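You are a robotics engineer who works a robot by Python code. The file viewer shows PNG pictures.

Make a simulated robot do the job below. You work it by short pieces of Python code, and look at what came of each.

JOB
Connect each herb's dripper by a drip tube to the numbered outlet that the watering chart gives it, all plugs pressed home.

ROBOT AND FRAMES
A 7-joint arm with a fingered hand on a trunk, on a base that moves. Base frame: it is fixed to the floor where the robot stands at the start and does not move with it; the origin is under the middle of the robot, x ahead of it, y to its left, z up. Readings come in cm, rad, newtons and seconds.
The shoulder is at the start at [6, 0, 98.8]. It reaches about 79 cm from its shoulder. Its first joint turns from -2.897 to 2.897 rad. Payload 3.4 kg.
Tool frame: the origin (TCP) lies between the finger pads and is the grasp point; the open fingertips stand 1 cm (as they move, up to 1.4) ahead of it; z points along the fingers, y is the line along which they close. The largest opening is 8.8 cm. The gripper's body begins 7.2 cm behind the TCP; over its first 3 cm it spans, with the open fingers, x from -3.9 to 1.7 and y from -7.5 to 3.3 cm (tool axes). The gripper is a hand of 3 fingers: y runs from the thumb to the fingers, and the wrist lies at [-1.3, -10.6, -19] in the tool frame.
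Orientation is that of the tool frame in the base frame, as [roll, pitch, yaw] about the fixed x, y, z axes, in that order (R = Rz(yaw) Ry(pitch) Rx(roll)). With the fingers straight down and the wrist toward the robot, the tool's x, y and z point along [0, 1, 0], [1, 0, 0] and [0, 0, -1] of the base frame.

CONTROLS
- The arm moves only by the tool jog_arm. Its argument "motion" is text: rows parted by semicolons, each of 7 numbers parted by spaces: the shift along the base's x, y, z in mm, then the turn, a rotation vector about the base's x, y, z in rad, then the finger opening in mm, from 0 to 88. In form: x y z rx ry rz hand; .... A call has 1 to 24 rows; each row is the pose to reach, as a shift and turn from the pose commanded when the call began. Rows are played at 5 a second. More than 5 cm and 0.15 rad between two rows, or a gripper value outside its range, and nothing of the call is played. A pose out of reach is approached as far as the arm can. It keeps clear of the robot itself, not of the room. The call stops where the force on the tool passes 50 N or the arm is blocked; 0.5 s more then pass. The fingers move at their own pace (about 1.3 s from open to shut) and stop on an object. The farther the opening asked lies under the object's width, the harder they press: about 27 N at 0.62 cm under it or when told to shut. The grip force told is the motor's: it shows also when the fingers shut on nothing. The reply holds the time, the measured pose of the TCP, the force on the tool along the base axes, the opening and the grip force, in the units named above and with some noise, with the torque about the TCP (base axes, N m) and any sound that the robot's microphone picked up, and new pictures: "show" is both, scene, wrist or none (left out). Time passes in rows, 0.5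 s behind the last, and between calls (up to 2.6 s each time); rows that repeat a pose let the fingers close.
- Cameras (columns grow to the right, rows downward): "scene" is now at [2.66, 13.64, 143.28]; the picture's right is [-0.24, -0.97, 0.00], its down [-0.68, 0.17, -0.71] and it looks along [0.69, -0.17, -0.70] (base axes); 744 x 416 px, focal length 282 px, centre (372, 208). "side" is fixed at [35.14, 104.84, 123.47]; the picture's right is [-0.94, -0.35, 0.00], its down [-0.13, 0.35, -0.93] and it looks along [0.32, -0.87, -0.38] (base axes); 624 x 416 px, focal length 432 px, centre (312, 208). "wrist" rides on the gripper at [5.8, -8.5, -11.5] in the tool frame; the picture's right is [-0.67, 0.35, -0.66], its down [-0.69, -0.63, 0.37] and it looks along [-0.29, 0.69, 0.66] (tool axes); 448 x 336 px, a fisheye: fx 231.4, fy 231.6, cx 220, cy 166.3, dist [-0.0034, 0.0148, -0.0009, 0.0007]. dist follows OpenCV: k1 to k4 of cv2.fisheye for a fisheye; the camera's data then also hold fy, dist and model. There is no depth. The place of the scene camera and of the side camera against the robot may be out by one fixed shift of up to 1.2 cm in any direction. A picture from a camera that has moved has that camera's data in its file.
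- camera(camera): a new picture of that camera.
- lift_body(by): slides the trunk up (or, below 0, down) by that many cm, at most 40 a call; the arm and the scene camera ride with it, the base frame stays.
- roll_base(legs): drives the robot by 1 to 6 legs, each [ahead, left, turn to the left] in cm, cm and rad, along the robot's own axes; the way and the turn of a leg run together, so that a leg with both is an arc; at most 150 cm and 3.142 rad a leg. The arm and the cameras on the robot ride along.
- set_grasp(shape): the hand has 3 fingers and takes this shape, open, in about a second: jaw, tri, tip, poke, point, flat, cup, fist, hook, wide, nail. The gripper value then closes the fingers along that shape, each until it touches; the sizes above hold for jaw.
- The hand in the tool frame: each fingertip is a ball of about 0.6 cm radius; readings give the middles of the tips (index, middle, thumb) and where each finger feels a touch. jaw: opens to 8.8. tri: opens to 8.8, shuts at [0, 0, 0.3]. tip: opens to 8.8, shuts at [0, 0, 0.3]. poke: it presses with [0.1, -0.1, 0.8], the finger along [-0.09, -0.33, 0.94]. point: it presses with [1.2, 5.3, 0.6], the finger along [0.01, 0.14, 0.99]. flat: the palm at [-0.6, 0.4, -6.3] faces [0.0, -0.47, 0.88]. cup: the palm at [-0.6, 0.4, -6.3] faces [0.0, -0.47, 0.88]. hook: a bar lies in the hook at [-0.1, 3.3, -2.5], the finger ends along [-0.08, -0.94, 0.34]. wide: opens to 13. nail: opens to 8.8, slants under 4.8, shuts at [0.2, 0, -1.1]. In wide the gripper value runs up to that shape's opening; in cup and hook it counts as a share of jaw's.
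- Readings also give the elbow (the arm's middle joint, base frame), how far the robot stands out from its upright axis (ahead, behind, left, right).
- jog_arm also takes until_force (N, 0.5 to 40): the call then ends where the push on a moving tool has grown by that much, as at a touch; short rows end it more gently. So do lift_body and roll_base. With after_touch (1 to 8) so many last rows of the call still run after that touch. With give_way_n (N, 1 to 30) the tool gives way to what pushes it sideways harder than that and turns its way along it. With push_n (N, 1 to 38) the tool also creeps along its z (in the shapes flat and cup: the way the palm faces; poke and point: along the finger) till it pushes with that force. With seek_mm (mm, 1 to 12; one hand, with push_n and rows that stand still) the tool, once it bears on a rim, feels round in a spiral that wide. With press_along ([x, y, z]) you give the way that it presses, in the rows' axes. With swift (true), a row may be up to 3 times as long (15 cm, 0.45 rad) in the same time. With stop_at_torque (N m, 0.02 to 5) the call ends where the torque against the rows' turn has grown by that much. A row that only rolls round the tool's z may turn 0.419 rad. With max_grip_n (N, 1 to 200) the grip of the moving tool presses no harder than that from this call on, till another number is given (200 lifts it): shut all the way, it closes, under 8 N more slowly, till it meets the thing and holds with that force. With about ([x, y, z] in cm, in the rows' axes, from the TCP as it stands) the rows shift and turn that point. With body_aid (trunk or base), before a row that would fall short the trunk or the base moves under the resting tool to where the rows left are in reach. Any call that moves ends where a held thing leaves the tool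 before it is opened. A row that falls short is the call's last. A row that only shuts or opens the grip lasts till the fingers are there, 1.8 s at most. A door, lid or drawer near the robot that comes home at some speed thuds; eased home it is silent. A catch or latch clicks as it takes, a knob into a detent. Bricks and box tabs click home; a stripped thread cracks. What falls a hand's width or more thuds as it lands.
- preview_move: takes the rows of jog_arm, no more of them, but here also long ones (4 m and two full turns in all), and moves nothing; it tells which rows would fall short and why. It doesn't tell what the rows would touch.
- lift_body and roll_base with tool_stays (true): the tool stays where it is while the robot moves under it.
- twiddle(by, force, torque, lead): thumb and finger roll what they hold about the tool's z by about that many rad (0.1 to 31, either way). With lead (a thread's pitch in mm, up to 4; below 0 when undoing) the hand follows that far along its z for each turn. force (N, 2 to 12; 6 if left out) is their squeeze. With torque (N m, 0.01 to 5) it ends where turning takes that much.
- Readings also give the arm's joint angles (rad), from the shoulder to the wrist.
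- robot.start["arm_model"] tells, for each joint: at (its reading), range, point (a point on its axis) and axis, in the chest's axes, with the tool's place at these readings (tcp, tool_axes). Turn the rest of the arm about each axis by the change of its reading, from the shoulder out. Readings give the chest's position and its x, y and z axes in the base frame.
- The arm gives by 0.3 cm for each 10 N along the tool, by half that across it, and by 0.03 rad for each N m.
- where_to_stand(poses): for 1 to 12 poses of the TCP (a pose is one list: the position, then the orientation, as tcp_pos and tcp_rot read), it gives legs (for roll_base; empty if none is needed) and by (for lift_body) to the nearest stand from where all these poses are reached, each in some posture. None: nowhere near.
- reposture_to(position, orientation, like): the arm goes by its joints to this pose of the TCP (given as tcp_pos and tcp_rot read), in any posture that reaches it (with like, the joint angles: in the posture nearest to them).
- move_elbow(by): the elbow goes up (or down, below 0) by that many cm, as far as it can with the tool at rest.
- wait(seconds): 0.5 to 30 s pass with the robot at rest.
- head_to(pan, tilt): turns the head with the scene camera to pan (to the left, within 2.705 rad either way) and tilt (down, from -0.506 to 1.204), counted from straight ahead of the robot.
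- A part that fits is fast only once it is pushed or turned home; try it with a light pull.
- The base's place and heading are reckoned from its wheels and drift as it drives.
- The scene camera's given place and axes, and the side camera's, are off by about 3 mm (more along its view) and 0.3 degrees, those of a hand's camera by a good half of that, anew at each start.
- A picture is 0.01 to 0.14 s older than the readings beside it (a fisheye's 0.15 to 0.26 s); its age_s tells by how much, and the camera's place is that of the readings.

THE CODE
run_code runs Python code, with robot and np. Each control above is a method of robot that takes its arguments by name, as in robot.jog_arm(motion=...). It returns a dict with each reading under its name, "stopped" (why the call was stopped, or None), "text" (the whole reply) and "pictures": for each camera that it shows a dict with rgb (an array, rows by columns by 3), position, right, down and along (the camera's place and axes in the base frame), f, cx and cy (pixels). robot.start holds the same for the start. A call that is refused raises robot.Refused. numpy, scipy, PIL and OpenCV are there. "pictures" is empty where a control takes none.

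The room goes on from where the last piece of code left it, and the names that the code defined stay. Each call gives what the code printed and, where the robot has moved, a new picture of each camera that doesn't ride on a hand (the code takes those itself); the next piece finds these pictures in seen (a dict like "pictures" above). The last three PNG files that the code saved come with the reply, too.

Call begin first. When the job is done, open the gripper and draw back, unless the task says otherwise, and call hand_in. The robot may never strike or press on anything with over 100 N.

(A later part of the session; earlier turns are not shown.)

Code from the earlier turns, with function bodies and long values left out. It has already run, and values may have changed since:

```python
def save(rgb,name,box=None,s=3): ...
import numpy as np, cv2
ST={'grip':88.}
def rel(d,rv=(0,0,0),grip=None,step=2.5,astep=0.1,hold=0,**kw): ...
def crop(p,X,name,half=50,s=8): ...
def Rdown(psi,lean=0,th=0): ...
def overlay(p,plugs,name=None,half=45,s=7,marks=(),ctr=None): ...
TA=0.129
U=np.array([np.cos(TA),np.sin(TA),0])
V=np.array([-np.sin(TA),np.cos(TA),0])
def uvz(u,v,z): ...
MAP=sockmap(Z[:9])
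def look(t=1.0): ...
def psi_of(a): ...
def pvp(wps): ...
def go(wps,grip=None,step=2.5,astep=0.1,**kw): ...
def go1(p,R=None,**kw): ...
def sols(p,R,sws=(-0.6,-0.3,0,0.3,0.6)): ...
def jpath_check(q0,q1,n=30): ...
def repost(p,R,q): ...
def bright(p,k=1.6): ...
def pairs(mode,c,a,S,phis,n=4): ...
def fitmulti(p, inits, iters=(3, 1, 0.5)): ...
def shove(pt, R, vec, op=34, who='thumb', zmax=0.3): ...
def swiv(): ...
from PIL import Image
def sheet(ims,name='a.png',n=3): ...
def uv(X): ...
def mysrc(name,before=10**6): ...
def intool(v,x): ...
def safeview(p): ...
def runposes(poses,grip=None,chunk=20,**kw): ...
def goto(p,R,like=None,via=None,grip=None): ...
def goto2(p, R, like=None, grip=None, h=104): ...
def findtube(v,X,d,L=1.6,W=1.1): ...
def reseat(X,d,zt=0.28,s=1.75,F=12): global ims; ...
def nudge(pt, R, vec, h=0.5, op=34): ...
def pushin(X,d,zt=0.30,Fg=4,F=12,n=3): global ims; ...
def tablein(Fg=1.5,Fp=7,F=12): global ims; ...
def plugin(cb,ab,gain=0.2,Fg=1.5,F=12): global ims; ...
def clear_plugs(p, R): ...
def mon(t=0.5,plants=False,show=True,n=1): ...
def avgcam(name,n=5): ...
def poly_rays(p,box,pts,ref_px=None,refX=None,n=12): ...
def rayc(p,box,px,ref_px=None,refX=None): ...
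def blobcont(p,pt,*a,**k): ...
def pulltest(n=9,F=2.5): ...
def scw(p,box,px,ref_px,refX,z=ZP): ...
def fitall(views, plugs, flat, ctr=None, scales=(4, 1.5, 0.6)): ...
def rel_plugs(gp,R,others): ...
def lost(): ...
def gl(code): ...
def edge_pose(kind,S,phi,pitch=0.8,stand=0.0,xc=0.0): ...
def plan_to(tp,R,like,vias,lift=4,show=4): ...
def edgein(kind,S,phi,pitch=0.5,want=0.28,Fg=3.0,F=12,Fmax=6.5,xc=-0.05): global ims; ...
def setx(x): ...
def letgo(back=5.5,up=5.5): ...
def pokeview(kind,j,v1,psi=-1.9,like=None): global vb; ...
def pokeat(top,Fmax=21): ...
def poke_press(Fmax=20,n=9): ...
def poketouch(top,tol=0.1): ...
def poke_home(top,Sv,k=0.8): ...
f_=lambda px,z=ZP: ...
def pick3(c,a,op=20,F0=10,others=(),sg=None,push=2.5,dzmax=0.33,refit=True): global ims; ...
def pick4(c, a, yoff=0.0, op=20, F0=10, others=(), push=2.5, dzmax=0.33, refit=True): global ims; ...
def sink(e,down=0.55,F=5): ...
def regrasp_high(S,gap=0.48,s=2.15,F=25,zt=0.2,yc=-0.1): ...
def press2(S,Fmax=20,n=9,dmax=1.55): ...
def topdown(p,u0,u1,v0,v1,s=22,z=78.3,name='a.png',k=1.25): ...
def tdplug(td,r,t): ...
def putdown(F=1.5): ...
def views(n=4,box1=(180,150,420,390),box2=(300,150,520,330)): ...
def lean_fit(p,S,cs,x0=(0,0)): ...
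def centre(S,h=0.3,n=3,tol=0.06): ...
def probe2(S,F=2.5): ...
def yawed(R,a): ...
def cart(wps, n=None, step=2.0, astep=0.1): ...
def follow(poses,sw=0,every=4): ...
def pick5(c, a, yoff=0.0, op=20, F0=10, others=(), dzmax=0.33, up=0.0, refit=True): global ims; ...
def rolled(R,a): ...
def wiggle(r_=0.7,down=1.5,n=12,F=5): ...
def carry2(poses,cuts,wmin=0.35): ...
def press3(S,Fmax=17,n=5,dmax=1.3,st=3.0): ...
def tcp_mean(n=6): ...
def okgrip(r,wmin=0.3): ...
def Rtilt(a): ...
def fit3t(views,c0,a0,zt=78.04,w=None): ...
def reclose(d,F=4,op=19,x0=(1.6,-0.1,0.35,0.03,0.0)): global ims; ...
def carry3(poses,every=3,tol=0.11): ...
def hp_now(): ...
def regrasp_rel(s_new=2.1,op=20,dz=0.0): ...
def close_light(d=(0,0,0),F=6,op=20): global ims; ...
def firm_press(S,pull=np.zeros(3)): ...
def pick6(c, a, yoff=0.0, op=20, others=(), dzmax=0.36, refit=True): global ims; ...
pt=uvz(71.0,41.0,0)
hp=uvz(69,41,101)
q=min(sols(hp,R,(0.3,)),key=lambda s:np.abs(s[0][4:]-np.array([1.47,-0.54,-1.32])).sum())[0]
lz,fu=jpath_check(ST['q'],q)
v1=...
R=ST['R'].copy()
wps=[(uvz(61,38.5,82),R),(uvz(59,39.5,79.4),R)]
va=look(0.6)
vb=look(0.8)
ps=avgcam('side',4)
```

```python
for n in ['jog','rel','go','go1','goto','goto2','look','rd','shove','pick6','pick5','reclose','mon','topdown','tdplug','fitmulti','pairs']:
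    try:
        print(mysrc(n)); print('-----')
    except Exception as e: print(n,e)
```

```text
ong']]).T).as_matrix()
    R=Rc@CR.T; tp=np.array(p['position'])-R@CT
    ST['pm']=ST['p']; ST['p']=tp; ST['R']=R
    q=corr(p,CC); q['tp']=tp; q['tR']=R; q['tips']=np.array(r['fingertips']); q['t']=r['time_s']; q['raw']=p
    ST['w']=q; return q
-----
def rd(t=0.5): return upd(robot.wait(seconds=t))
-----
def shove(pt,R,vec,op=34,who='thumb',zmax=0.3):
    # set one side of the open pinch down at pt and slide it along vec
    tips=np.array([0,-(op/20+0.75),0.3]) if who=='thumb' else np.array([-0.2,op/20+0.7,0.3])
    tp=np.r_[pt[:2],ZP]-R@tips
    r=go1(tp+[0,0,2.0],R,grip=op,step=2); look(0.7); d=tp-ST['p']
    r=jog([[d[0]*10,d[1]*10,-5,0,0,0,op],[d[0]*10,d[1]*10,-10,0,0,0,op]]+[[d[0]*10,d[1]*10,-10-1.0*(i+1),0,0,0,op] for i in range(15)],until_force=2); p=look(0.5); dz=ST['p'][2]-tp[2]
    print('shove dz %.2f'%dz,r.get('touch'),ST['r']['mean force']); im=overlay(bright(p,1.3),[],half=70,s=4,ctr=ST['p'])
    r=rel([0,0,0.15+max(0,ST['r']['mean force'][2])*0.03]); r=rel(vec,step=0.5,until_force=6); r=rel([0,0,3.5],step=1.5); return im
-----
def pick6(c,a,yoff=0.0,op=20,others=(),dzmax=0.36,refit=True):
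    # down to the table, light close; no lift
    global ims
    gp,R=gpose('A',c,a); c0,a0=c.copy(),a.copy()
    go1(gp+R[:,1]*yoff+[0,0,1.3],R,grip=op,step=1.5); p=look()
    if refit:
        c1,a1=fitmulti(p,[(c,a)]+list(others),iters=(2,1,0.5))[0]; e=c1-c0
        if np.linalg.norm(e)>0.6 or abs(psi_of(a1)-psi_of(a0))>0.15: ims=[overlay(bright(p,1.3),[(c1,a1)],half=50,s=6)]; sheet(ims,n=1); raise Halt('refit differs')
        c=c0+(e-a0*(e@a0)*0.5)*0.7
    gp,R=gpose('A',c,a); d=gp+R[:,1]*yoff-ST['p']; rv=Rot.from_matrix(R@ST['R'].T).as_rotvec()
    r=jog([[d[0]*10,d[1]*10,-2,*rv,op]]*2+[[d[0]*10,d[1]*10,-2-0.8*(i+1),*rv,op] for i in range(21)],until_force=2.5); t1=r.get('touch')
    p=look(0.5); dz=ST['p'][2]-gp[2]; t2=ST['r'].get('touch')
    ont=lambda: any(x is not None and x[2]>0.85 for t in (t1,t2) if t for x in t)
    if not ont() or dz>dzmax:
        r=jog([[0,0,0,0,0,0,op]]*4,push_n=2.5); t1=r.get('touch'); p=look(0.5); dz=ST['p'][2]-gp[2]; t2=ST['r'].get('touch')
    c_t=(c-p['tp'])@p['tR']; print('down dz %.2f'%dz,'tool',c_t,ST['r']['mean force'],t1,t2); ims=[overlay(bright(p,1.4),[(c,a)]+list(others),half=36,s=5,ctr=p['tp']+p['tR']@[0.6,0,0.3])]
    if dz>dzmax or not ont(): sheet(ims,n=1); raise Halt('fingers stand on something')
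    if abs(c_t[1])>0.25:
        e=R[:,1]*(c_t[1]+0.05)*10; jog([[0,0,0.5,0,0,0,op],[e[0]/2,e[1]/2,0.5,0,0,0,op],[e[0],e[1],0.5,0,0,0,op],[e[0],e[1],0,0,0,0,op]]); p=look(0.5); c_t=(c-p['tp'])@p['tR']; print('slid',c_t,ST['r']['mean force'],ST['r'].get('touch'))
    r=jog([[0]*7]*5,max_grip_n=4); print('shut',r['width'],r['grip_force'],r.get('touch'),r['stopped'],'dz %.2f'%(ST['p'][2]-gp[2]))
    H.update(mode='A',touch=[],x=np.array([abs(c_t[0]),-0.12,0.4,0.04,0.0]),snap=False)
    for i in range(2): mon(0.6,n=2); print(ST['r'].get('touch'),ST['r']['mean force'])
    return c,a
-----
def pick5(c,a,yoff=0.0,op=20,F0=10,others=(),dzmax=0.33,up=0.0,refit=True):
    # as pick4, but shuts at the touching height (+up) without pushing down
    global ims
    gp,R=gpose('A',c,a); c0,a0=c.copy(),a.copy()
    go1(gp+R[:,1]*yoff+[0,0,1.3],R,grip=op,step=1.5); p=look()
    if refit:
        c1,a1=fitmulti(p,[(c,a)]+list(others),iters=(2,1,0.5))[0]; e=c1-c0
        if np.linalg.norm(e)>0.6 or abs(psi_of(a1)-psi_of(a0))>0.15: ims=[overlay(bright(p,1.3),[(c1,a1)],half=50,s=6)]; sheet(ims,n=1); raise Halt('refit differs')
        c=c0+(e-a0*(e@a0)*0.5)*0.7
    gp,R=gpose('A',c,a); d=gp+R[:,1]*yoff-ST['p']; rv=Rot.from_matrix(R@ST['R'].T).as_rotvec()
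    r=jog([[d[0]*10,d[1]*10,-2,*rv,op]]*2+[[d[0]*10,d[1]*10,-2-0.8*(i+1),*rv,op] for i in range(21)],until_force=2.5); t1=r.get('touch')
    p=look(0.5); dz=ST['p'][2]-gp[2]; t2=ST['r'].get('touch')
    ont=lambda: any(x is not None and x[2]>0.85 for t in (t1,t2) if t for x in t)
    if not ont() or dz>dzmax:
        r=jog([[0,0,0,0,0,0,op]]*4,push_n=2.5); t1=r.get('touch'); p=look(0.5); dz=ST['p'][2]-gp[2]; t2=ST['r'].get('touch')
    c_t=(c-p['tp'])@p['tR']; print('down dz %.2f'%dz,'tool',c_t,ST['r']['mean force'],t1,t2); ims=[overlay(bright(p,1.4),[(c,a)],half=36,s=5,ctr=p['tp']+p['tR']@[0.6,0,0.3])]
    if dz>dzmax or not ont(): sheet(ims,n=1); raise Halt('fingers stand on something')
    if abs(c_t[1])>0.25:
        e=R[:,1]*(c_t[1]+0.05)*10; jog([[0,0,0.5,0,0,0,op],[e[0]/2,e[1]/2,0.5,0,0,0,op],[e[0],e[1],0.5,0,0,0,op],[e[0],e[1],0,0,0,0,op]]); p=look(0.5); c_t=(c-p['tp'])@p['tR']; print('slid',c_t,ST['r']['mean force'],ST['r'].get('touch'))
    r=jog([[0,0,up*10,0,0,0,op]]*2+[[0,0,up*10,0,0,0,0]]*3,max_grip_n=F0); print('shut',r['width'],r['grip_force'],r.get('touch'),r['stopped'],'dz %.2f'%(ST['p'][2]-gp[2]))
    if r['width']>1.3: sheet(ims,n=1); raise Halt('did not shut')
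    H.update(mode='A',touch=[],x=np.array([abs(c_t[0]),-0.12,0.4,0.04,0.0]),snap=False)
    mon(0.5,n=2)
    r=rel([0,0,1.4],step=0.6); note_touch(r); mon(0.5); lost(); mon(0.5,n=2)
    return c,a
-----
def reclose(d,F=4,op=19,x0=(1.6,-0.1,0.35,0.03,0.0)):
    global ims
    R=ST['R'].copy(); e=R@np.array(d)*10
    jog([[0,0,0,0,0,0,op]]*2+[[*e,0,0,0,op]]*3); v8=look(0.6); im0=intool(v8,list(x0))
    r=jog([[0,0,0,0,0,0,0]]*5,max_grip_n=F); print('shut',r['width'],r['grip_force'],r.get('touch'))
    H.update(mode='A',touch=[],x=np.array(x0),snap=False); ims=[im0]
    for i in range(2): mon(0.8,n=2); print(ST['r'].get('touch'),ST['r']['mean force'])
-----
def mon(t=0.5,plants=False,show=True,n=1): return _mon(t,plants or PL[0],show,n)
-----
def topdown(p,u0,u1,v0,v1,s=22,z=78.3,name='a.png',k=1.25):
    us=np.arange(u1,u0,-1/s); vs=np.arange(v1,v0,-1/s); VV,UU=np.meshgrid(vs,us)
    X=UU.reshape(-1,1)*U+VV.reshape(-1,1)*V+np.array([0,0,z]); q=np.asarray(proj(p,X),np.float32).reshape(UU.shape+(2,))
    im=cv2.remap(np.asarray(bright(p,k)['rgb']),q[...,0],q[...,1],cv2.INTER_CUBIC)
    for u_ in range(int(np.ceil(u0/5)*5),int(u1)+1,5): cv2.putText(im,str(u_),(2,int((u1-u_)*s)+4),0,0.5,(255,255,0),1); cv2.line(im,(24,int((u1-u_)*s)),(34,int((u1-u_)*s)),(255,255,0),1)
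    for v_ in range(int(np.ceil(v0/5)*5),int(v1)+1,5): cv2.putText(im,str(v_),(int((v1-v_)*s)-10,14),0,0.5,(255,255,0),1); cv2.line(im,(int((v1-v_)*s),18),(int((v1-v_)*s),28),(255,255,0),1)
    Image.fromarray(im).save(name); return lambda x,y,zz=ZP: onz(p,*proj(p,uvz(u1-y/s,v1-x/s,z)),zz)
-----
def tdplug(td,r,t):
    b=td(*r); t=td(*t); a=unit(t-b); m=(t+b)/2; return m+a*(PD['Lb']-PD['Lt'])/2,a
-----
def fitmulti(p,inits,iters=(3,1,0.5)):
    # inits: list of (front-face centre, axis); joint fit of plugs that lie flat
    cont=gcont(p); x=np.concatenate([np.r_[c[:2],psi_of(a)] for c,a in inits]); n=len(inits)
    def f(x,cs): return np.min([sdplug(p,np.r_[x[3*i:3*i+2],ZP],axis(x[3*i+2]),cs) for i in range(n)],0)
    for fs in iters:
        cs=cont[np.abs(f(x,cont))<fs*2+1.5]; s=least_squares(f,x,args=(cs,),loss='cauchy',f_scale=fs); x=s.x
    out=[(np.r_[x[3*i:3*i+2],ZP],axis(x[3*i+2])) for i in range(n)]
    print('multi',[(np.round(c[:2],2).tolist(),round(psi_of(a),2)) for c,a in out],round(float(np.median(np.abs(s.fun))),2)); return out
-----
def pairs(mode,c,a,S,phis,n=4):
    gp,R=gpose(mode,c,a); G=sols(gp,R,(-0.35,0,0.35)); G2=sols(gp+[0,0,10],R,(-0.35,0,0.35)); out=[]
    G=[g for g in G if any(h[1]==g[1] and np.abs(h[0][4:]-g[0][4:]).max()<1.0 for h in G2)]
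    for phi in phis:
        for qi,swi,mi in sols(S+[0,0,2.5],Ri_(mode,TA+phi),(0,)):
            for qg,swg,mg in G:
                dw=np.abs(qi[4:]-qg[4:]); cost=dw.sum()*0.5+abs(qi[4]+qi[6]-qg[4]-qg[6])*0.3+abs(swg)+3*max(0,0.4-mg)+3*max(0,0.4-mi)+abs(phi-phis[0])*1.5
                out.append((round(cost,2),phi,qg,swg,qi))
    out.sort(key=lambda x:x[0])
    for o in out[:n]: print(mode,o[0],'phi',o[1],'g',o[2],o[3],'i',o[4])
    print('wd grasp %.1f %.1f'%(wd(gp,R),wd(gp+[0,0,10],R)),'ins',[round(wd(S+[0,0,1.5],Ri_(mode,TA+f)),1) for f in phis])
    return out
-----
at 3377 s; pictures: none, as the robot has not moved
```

```python
for n in ['jog','rel','go1','goto2','views','crop','sheet','overlay','gpose','Rdown']:
    try:
        print(mysrc(n)); print('-----')
    except Exception as e: print(n,e)
p=look(0.6); print(uv(ST['p']),ST['r'].get('touch'),ST['r']['mean force'])
Image.fromarray(np.asarray(bright(p,1.3)['rgb'])).resize((1120,840),Image.BICUBIC).save('a.png')
sc=avgcam('scene',3); crop(sc,uvz(68,35,78),'b.png',70,7)
```

```text
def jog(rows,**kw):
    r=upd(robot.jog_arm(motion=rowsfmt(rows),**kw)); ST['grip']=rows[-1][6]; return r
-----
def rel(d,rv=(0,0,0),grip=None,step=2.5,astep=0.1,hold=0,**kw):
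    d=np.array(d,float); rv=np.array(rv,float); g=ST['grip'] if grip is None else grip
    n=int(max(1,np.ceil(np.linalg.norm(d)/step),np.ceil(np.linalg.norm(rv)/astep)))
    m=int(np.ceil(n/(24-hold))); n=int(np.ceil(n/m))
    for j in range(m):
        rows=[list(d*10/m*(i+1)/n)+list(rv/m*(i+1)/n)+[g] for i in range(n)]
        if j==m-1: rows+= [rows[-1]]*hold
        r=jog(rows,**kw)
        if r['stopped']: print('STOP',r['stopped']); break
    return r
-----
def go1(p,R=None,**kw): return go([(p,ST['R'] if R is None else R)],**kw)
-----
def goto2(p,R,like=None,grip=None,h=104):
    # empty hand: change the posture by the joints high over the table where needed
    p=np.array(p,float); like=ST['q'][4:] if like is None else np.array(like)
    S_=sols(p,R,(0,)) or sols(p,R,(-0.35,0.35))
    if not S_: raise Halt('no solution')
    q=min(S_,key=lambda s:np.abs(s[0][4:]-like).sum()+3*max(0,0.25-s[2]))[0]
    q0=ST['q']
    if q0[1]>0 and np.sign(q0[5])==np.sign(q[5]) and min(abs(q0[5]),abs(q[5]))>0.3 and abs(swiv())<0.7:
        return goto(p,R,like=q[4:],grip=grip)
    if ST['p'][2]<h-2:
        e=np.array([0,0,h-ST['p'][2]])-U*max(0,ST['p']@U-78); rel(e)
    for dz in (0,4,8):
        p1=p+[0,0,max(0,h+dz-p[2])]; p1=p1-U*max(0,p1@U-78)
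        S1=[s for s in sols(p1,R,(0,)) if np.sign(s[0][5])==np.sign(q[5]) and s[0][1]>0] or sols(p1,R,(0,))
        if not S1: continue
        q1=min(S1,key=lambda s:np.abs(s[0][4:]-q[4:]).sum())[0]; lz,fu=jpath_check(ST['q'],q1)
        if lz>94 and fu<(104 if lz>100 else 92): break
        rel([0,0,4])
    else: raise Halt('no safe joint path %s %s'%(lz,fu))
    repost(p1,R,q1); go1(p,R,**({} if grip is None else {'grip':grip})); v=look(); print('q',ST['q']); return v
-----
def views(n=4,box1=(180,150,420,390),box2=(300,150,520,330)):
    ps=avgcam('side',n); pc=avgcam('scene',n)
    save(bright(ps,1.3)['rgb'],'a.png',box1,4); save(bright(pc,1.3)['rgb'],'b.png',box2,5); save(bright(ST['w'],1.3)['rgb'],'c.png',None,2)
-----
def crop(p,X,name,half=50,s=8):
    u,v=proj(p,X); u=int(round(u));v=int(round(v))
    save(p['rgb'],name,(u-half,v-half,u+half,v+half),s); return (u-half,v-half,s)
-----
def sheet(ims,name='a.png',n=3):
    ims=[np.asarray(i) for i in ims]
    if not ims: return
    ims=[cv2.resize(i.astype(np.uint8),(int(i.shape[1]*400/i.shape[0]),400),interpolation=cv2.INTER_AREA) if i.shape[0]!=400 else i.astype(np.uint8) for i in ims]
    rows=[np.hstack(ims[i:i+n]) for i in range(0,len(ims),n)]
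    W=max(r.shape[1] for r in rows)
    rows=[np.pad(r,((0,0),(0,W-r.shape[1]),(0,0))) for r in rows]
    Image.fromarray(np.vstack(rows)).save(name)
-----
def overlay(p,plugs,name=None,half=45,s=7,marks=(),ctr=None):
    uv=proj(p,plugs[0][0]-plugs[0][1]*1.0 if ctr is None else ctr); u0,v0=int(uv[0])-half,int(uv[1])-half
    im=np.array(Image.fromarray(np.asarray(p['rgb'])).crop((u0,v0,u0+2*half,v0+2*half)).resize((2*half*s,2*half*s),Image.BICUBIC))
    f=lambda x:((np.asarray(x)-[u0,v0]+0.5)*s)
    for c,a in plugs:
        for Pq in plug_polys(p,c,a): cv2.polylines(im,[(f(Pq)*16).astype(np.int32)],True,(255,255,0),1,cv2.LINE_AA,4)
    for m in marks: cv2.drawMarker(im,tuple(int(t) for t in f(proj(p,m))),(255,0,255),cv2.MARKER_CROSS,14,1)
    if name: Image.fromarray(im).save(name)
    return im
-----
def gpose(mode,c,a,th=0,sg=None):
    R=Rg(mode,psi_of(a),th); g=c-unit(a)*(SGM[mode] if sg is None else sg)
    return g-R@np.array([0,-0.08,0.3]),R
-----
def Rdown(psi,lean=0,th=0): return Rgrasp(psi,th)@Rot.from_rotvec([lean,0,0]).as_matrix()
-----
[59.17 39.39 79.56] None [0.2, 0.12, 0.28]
at 3377 s; pictures: scene, side, a.png, b.png
```

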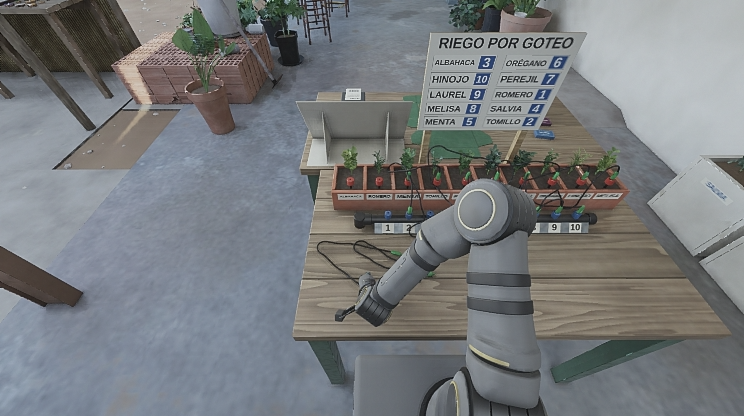

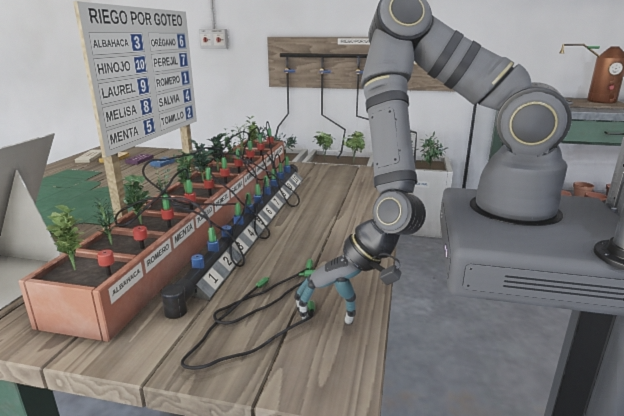

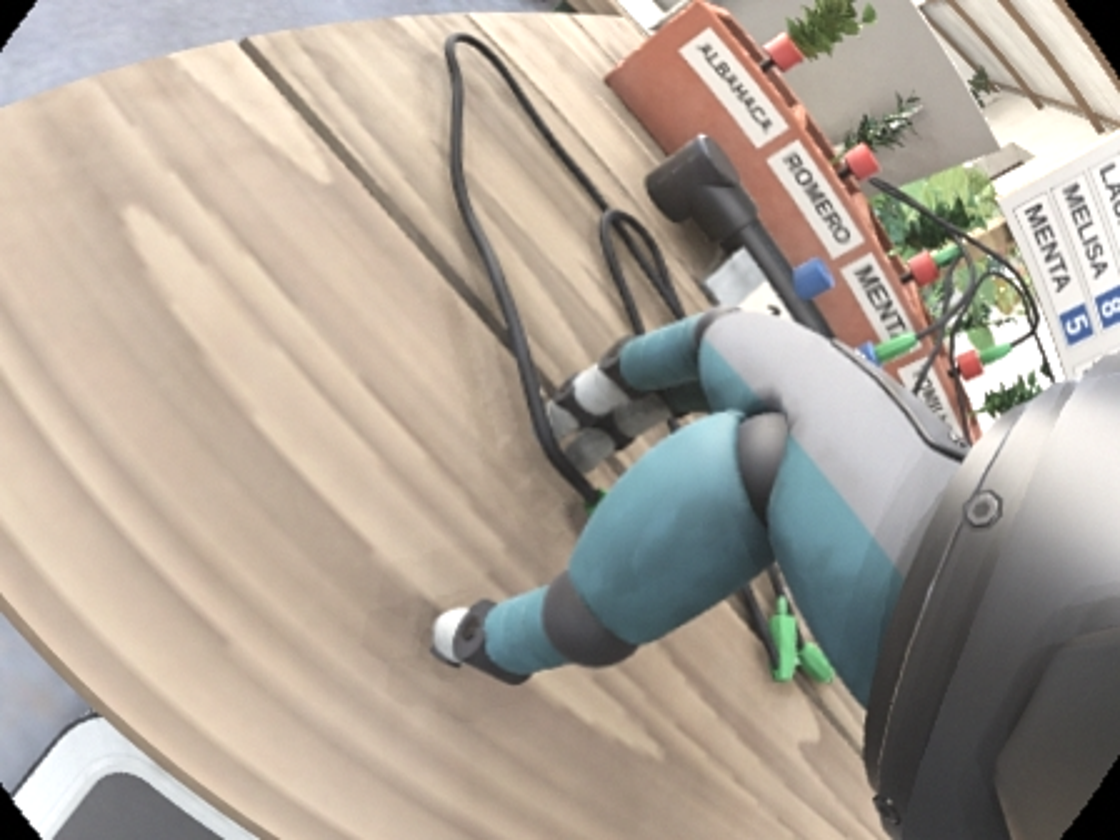

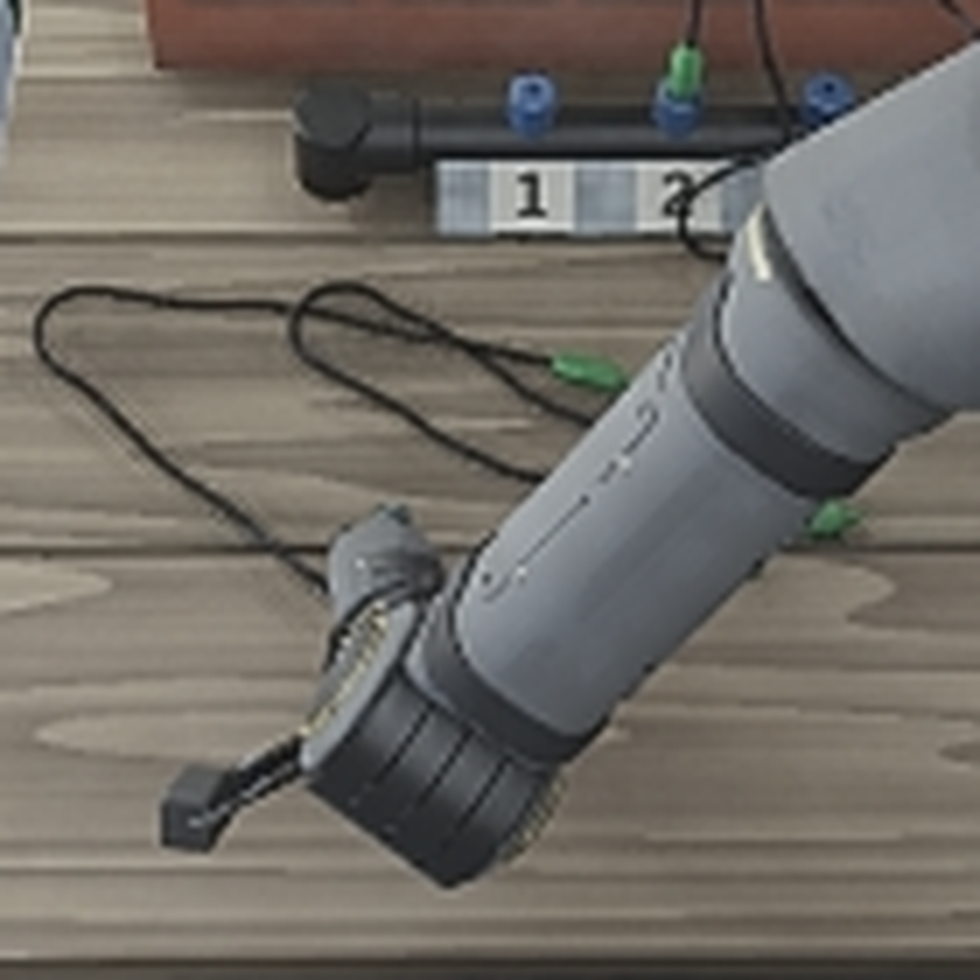

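```python
ims=[]
for i in range(3):
    r=rel(U*0.6,step=0.4); p=look(0.6); print(uv(ST['p']),ST['r'].get('touch'),ST['r']['mean force'])
    ims.append(np.asarray(bright(p,1.3)['rgb'])[100:300,130:330])
sheet(ims,n=3)
s=avgcam('side',4); crop(s,uvz(62,38,79),'b.png',45,10)
```

```text
[59.76 39.45 79.56] None [-0.07, -0.03, -0.25]
[60.22 39.36 79.39] None [-0.24, 0.1, 0.0]
[60.96 39.46 79.55] None [0.17, -0.09, 0.28]
at 3382 s; pictures: scene, side, a.png, b.png
```

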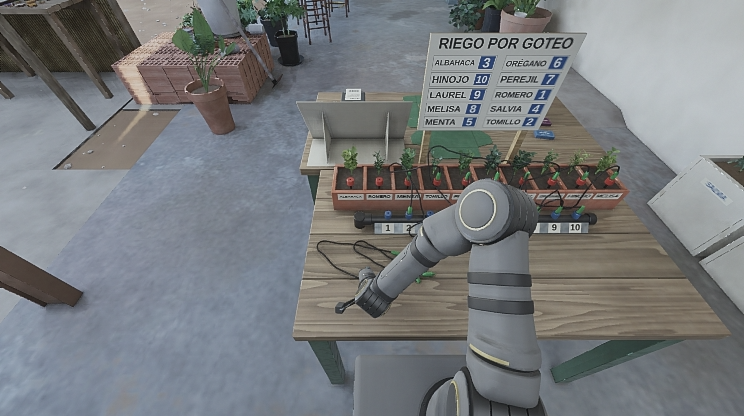

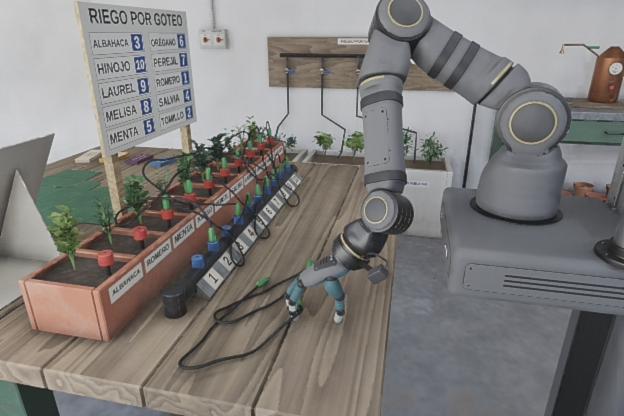

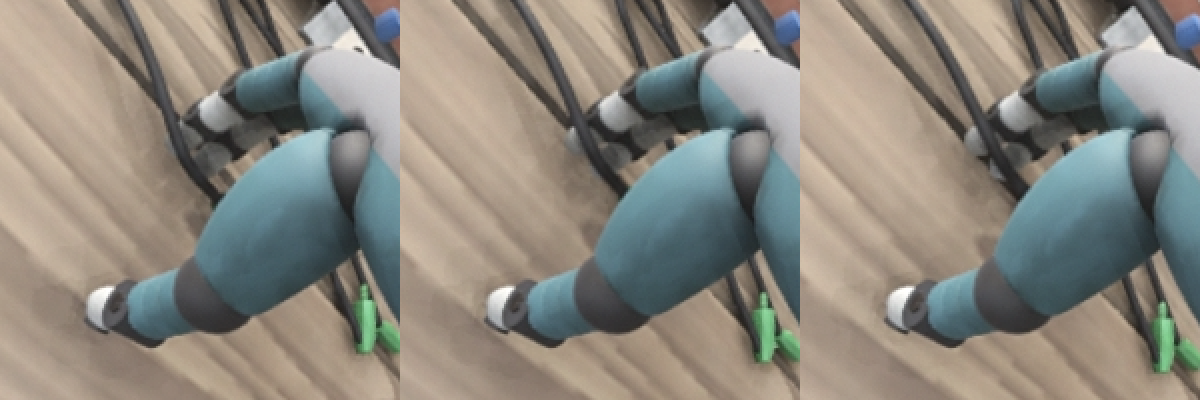

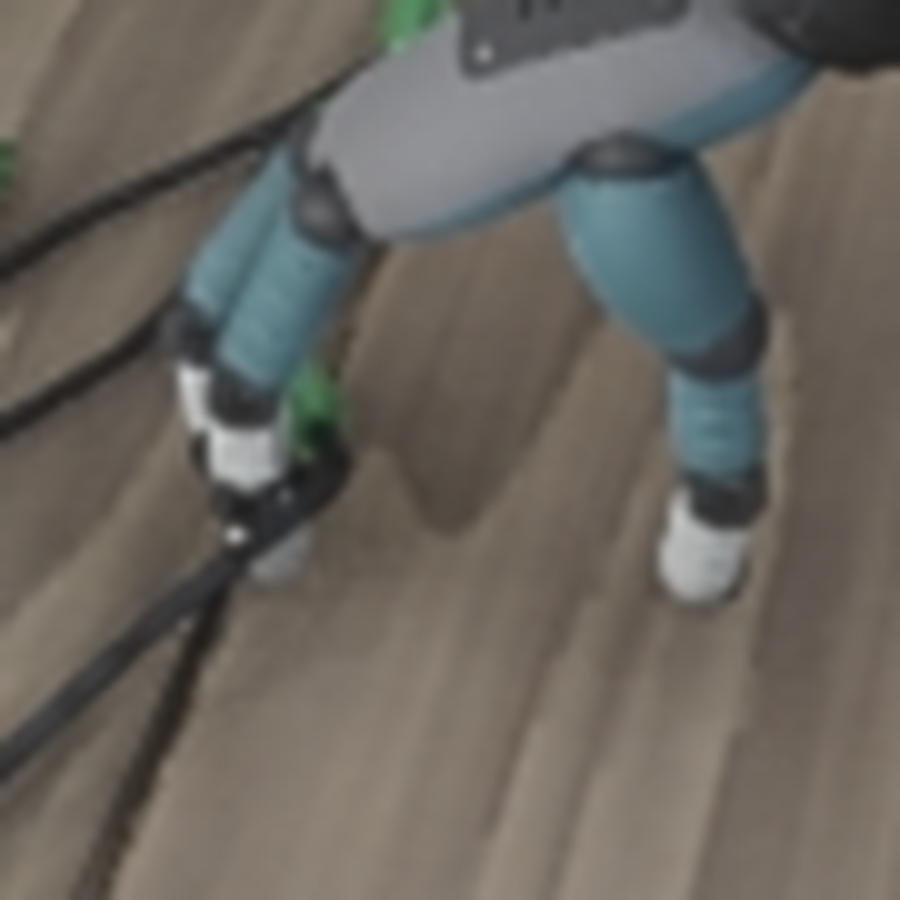

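```python
ims=[]
for d,g in ((0.0,76),(0.6,88),(0.8,88)):
    r=rel(U*d,step=0.4,grip=g,hold=2); p=look(0.6); print(uv(ST['p']),ST['r'].get('touch'),ST['r']['mean force'])
    ims.append(np.asarray(bright(p,1.3)['rgb'])[80:300,130:350])
sheet(ims,n=3)
s=avgcam('side',4); crop(s,uvz(63,38,79),'b.png',45,10)
```

```text
[60.96 39.46 79.55] None [-0.24, -0.54, 0.24]
[61.52 39.52 79.64] None [0.12, -0.41, 0.01]
[62.22 39.41 79.43] None [-0.04, -0.15, -0.06]
at 3386 s; pictures: scene, side, a.png, b.png
```

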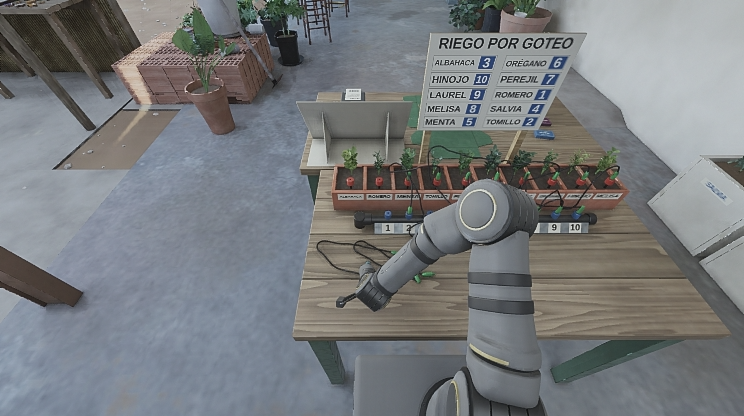

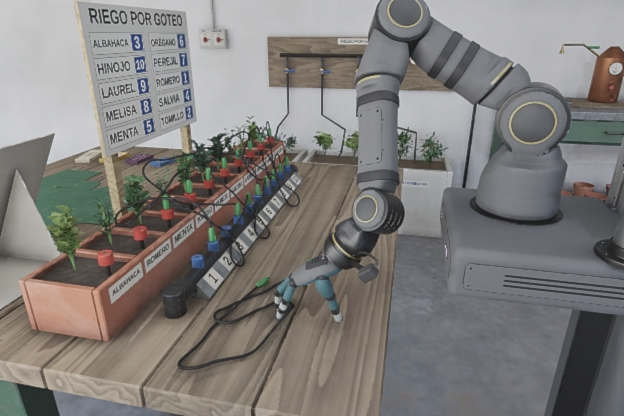

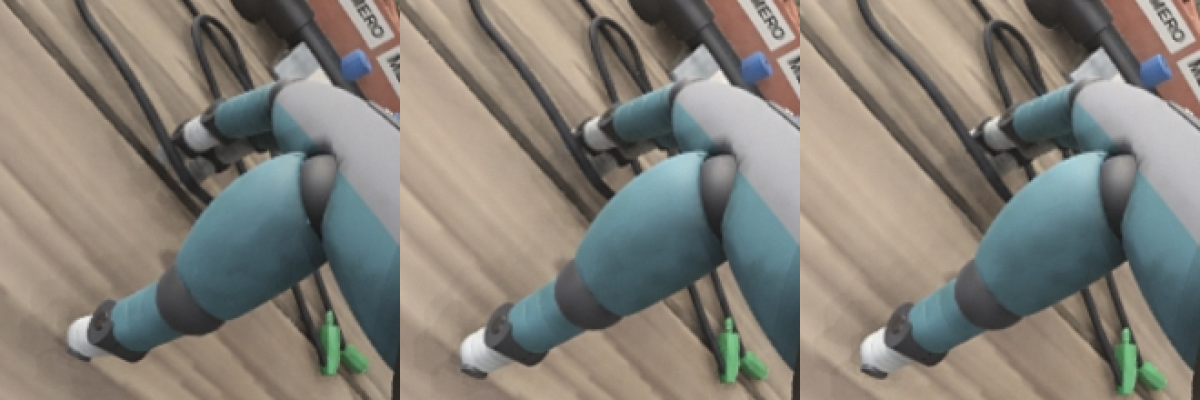

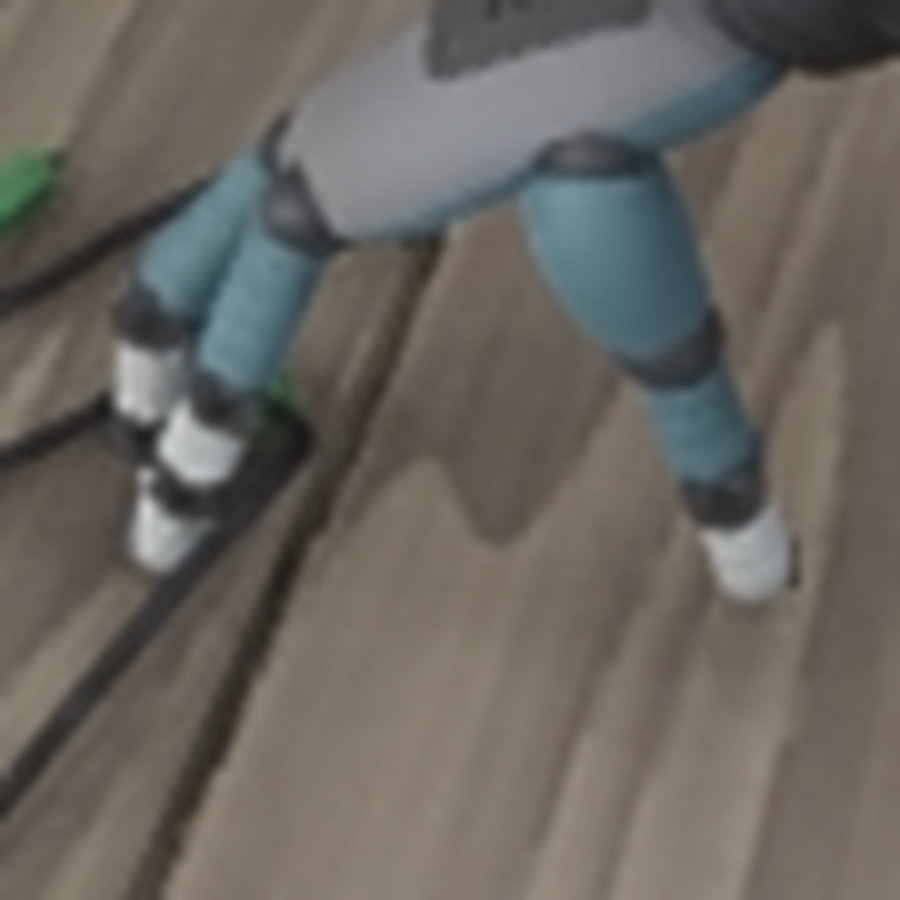

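```python
r=rel(U*0.3+[0,0,3.0],step=0.7); p=look(0.6); im=np.asarray(bright(p,1.3)['rgb'])[80:300,130:350]
s=avgcam('side',3); crop(s,uvz(65,38,80),'b.png',45,10)
r=rel([0,0,5]); 
v1=goto2(uvz(71,39,94),Rdown(-1.9,0.2),like=(0,-0.4,0),grip=22); v1=look(0.8)
td=topdown(v1,55,88,14,62,s=22)
s=avgcam('side',4); crop(s,uvz(68,38,79),'c.png',80,6)
print(ST['q'],swiv())
```

```text
joint path: lowest z, farthest u (np.float64(102.3), np.float64(76.1))
q [-0.55  0.45 -0.08  1.85 -0.54  0.63  1.33]
[-0.55  0.45 -0.08  1.85 -0.54  0.63  1.33] -0.03494537234031987
at 3399 s; pictures: scene, side, b.png, a.png, c.png
```

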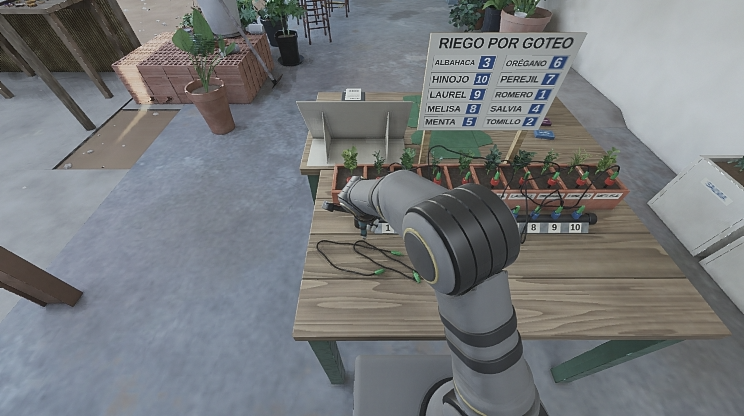

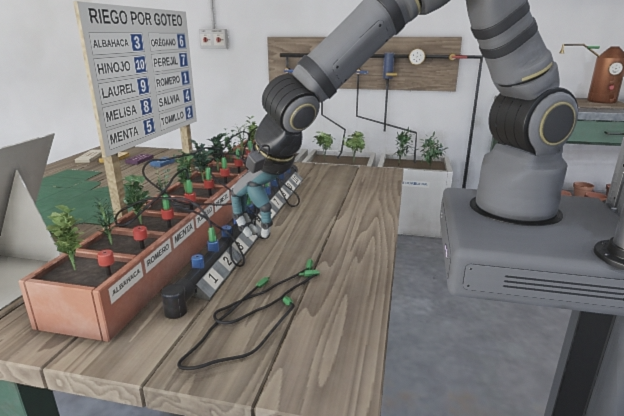

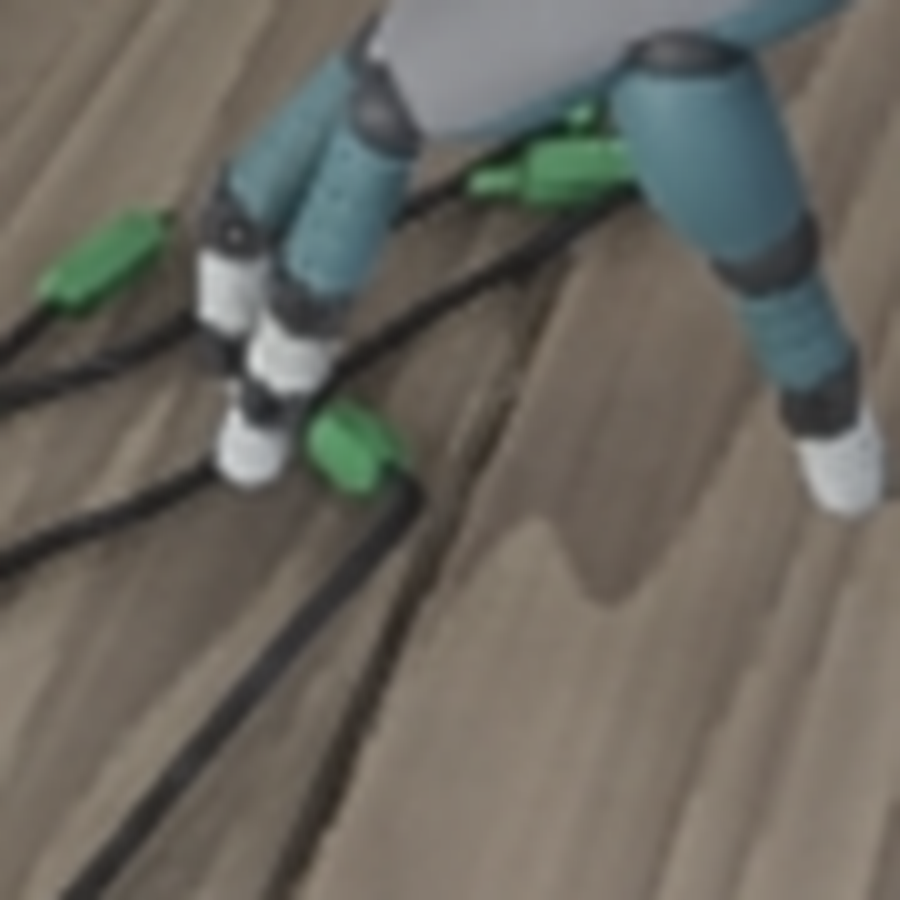

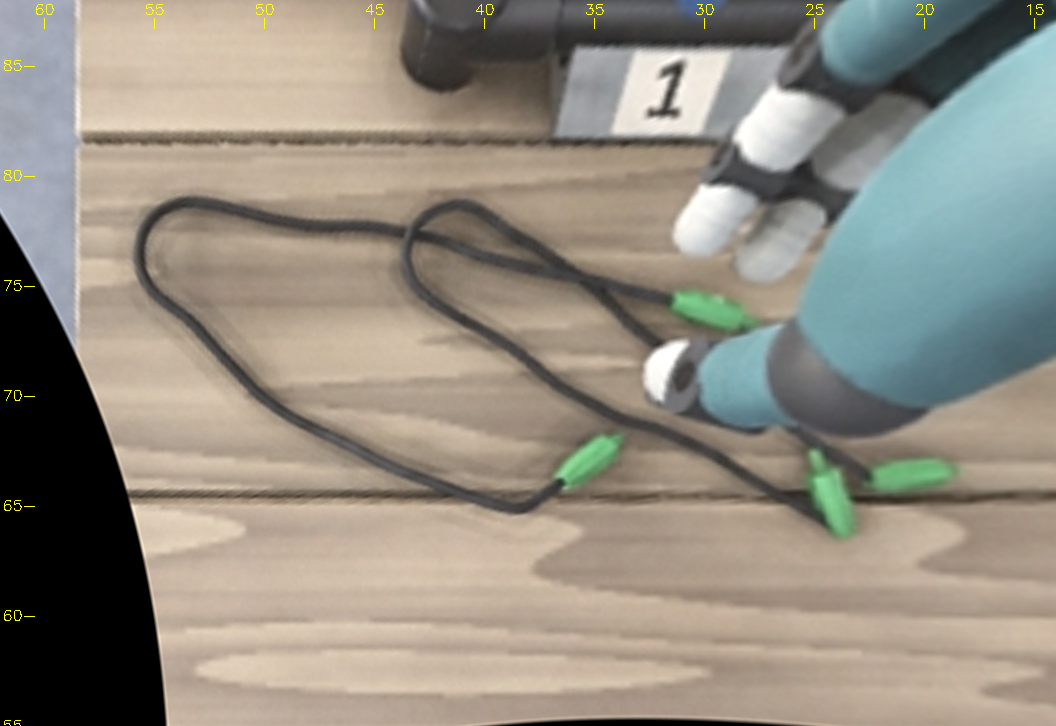

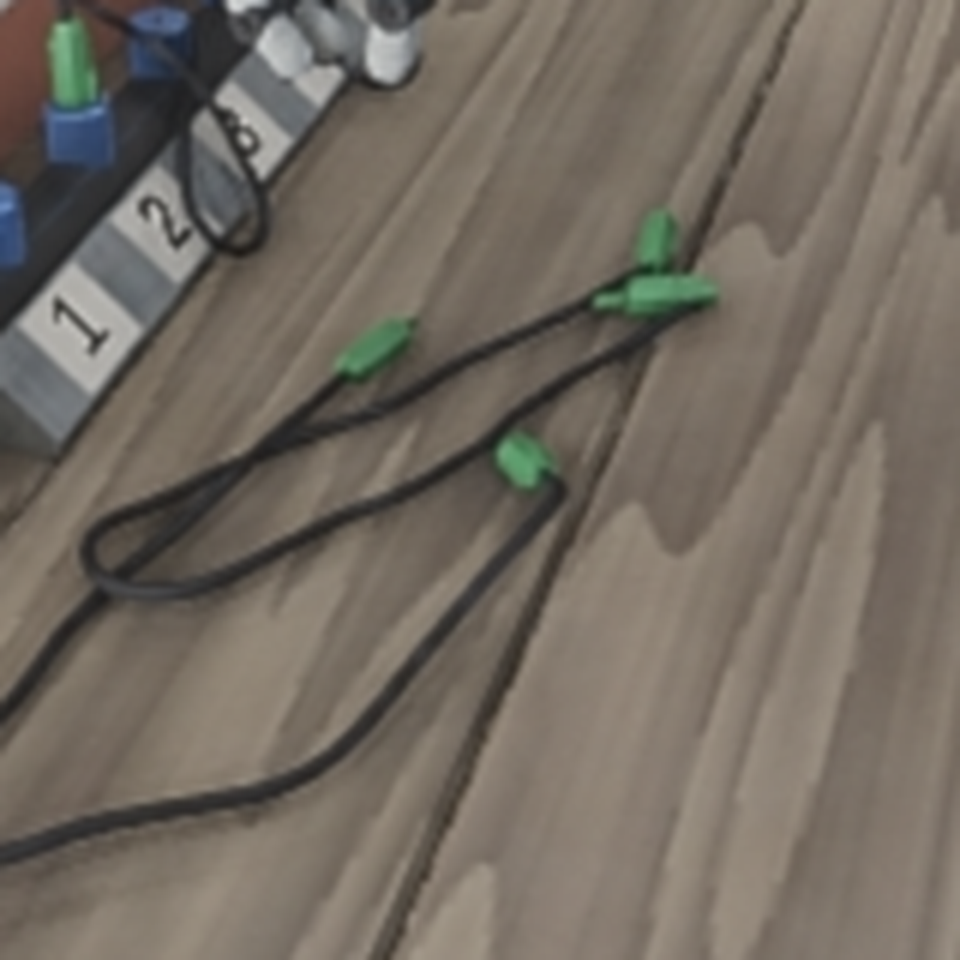

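```python
c,a=tdplug(td,(562,484),(623,436))
c,a=fitmulti(v1,[(c,a)])[0]; print(uv(c),psi_of(a)-TA)
S=MAP['r'][0]
o=pairs('A',c,a,S,[0.5,0.3,0.7,0.1],n=6)
overlay(bright(v1,1.3),[(c,a)],'a.png',half=30,s=12)
for n in ['cart','follow','pvp','carry3','hp_now','repost','_mon','lost','intool']:
    print(mysrc(n)); print('-----')
```

```text
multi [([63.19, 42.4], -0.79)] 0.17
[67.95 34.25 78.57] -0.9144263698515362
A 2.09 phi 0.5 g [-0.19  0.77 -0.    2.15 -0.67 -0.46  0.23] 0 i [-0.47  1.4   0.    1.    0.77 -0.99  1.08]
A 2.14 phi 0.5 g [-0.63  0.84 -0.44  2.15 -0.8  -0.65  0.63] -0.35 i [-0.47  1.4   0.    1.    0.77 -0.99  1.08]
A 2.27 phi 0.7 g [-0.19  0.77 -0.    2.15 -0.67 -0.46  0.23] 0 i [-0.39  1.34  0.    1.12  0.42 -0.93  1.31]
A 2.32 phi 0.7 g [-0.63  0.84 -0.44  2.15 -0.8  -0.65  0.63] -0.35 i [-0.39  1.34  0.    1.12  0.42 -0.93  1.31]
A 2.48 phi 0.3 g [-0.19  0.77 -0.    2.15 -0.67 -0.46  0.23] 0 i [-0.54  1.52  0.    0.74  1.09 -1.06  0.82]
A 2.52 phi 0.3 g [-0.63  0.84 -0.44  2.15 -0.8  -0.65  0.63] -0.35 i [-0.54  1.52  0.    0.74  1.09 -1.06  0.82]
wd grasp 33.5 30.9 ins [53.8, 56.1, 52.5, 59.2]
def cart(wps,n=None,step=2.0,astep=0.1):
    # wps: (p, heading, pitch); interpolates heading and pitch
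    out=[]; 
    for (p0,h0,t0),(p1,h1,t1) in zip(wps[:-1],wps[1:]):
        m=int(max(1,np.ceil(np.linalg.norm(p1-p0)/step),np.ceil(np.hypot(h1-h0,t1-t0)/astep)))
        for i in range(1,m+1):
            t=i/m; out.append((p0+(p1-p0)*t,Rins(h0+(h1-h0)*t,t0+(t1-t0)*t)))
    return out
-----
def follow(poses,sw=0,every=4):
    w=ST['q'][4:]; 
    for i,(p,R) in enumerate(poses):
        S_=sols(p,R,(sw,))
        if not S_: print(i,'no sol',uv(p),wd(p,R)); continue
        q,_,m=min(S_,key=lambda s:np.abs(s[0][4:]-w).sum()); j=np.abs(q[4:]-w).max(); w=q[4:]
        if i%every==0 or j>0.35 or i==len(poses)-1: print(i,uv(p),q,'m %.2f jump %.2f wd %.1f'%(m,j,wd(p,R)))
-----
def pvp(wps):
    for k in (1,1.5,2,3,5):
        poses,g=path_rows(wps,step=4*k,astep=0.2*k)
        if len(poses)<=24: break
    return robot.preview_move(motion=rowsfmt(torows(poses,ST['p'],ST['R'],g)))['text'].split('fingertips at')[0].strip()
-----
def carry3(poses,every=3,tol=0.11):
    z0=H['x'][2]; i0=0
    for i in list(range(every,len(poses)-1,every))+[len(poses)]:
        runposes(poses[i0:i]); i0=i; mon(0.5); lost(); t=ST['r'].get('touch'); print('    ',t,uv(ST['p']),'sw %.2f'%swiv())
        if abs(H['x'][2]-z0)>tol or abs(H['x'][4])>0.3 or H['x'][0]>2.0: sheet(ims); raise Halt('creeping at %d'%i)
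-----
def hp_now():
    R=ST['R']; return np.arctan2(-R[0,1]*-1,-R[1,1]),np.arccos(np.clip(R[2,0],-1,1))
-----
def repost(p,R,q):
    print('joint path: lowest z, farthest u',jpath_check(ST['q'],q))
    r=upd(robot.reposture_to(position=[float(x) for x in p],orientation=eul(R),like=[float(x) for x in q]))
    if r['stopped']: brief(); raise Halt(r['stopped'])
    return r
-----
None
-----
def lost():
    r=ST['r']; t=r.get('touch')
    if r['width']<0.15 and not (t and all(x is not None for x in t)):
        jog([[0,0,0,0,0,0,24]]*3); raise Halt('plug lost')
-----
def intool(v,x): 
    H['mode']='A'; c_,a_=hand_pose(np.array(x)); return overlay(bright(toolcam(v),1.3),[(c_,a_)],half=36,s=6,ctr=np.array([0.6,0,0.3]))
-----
at 3399 s; pictures: a.png
```

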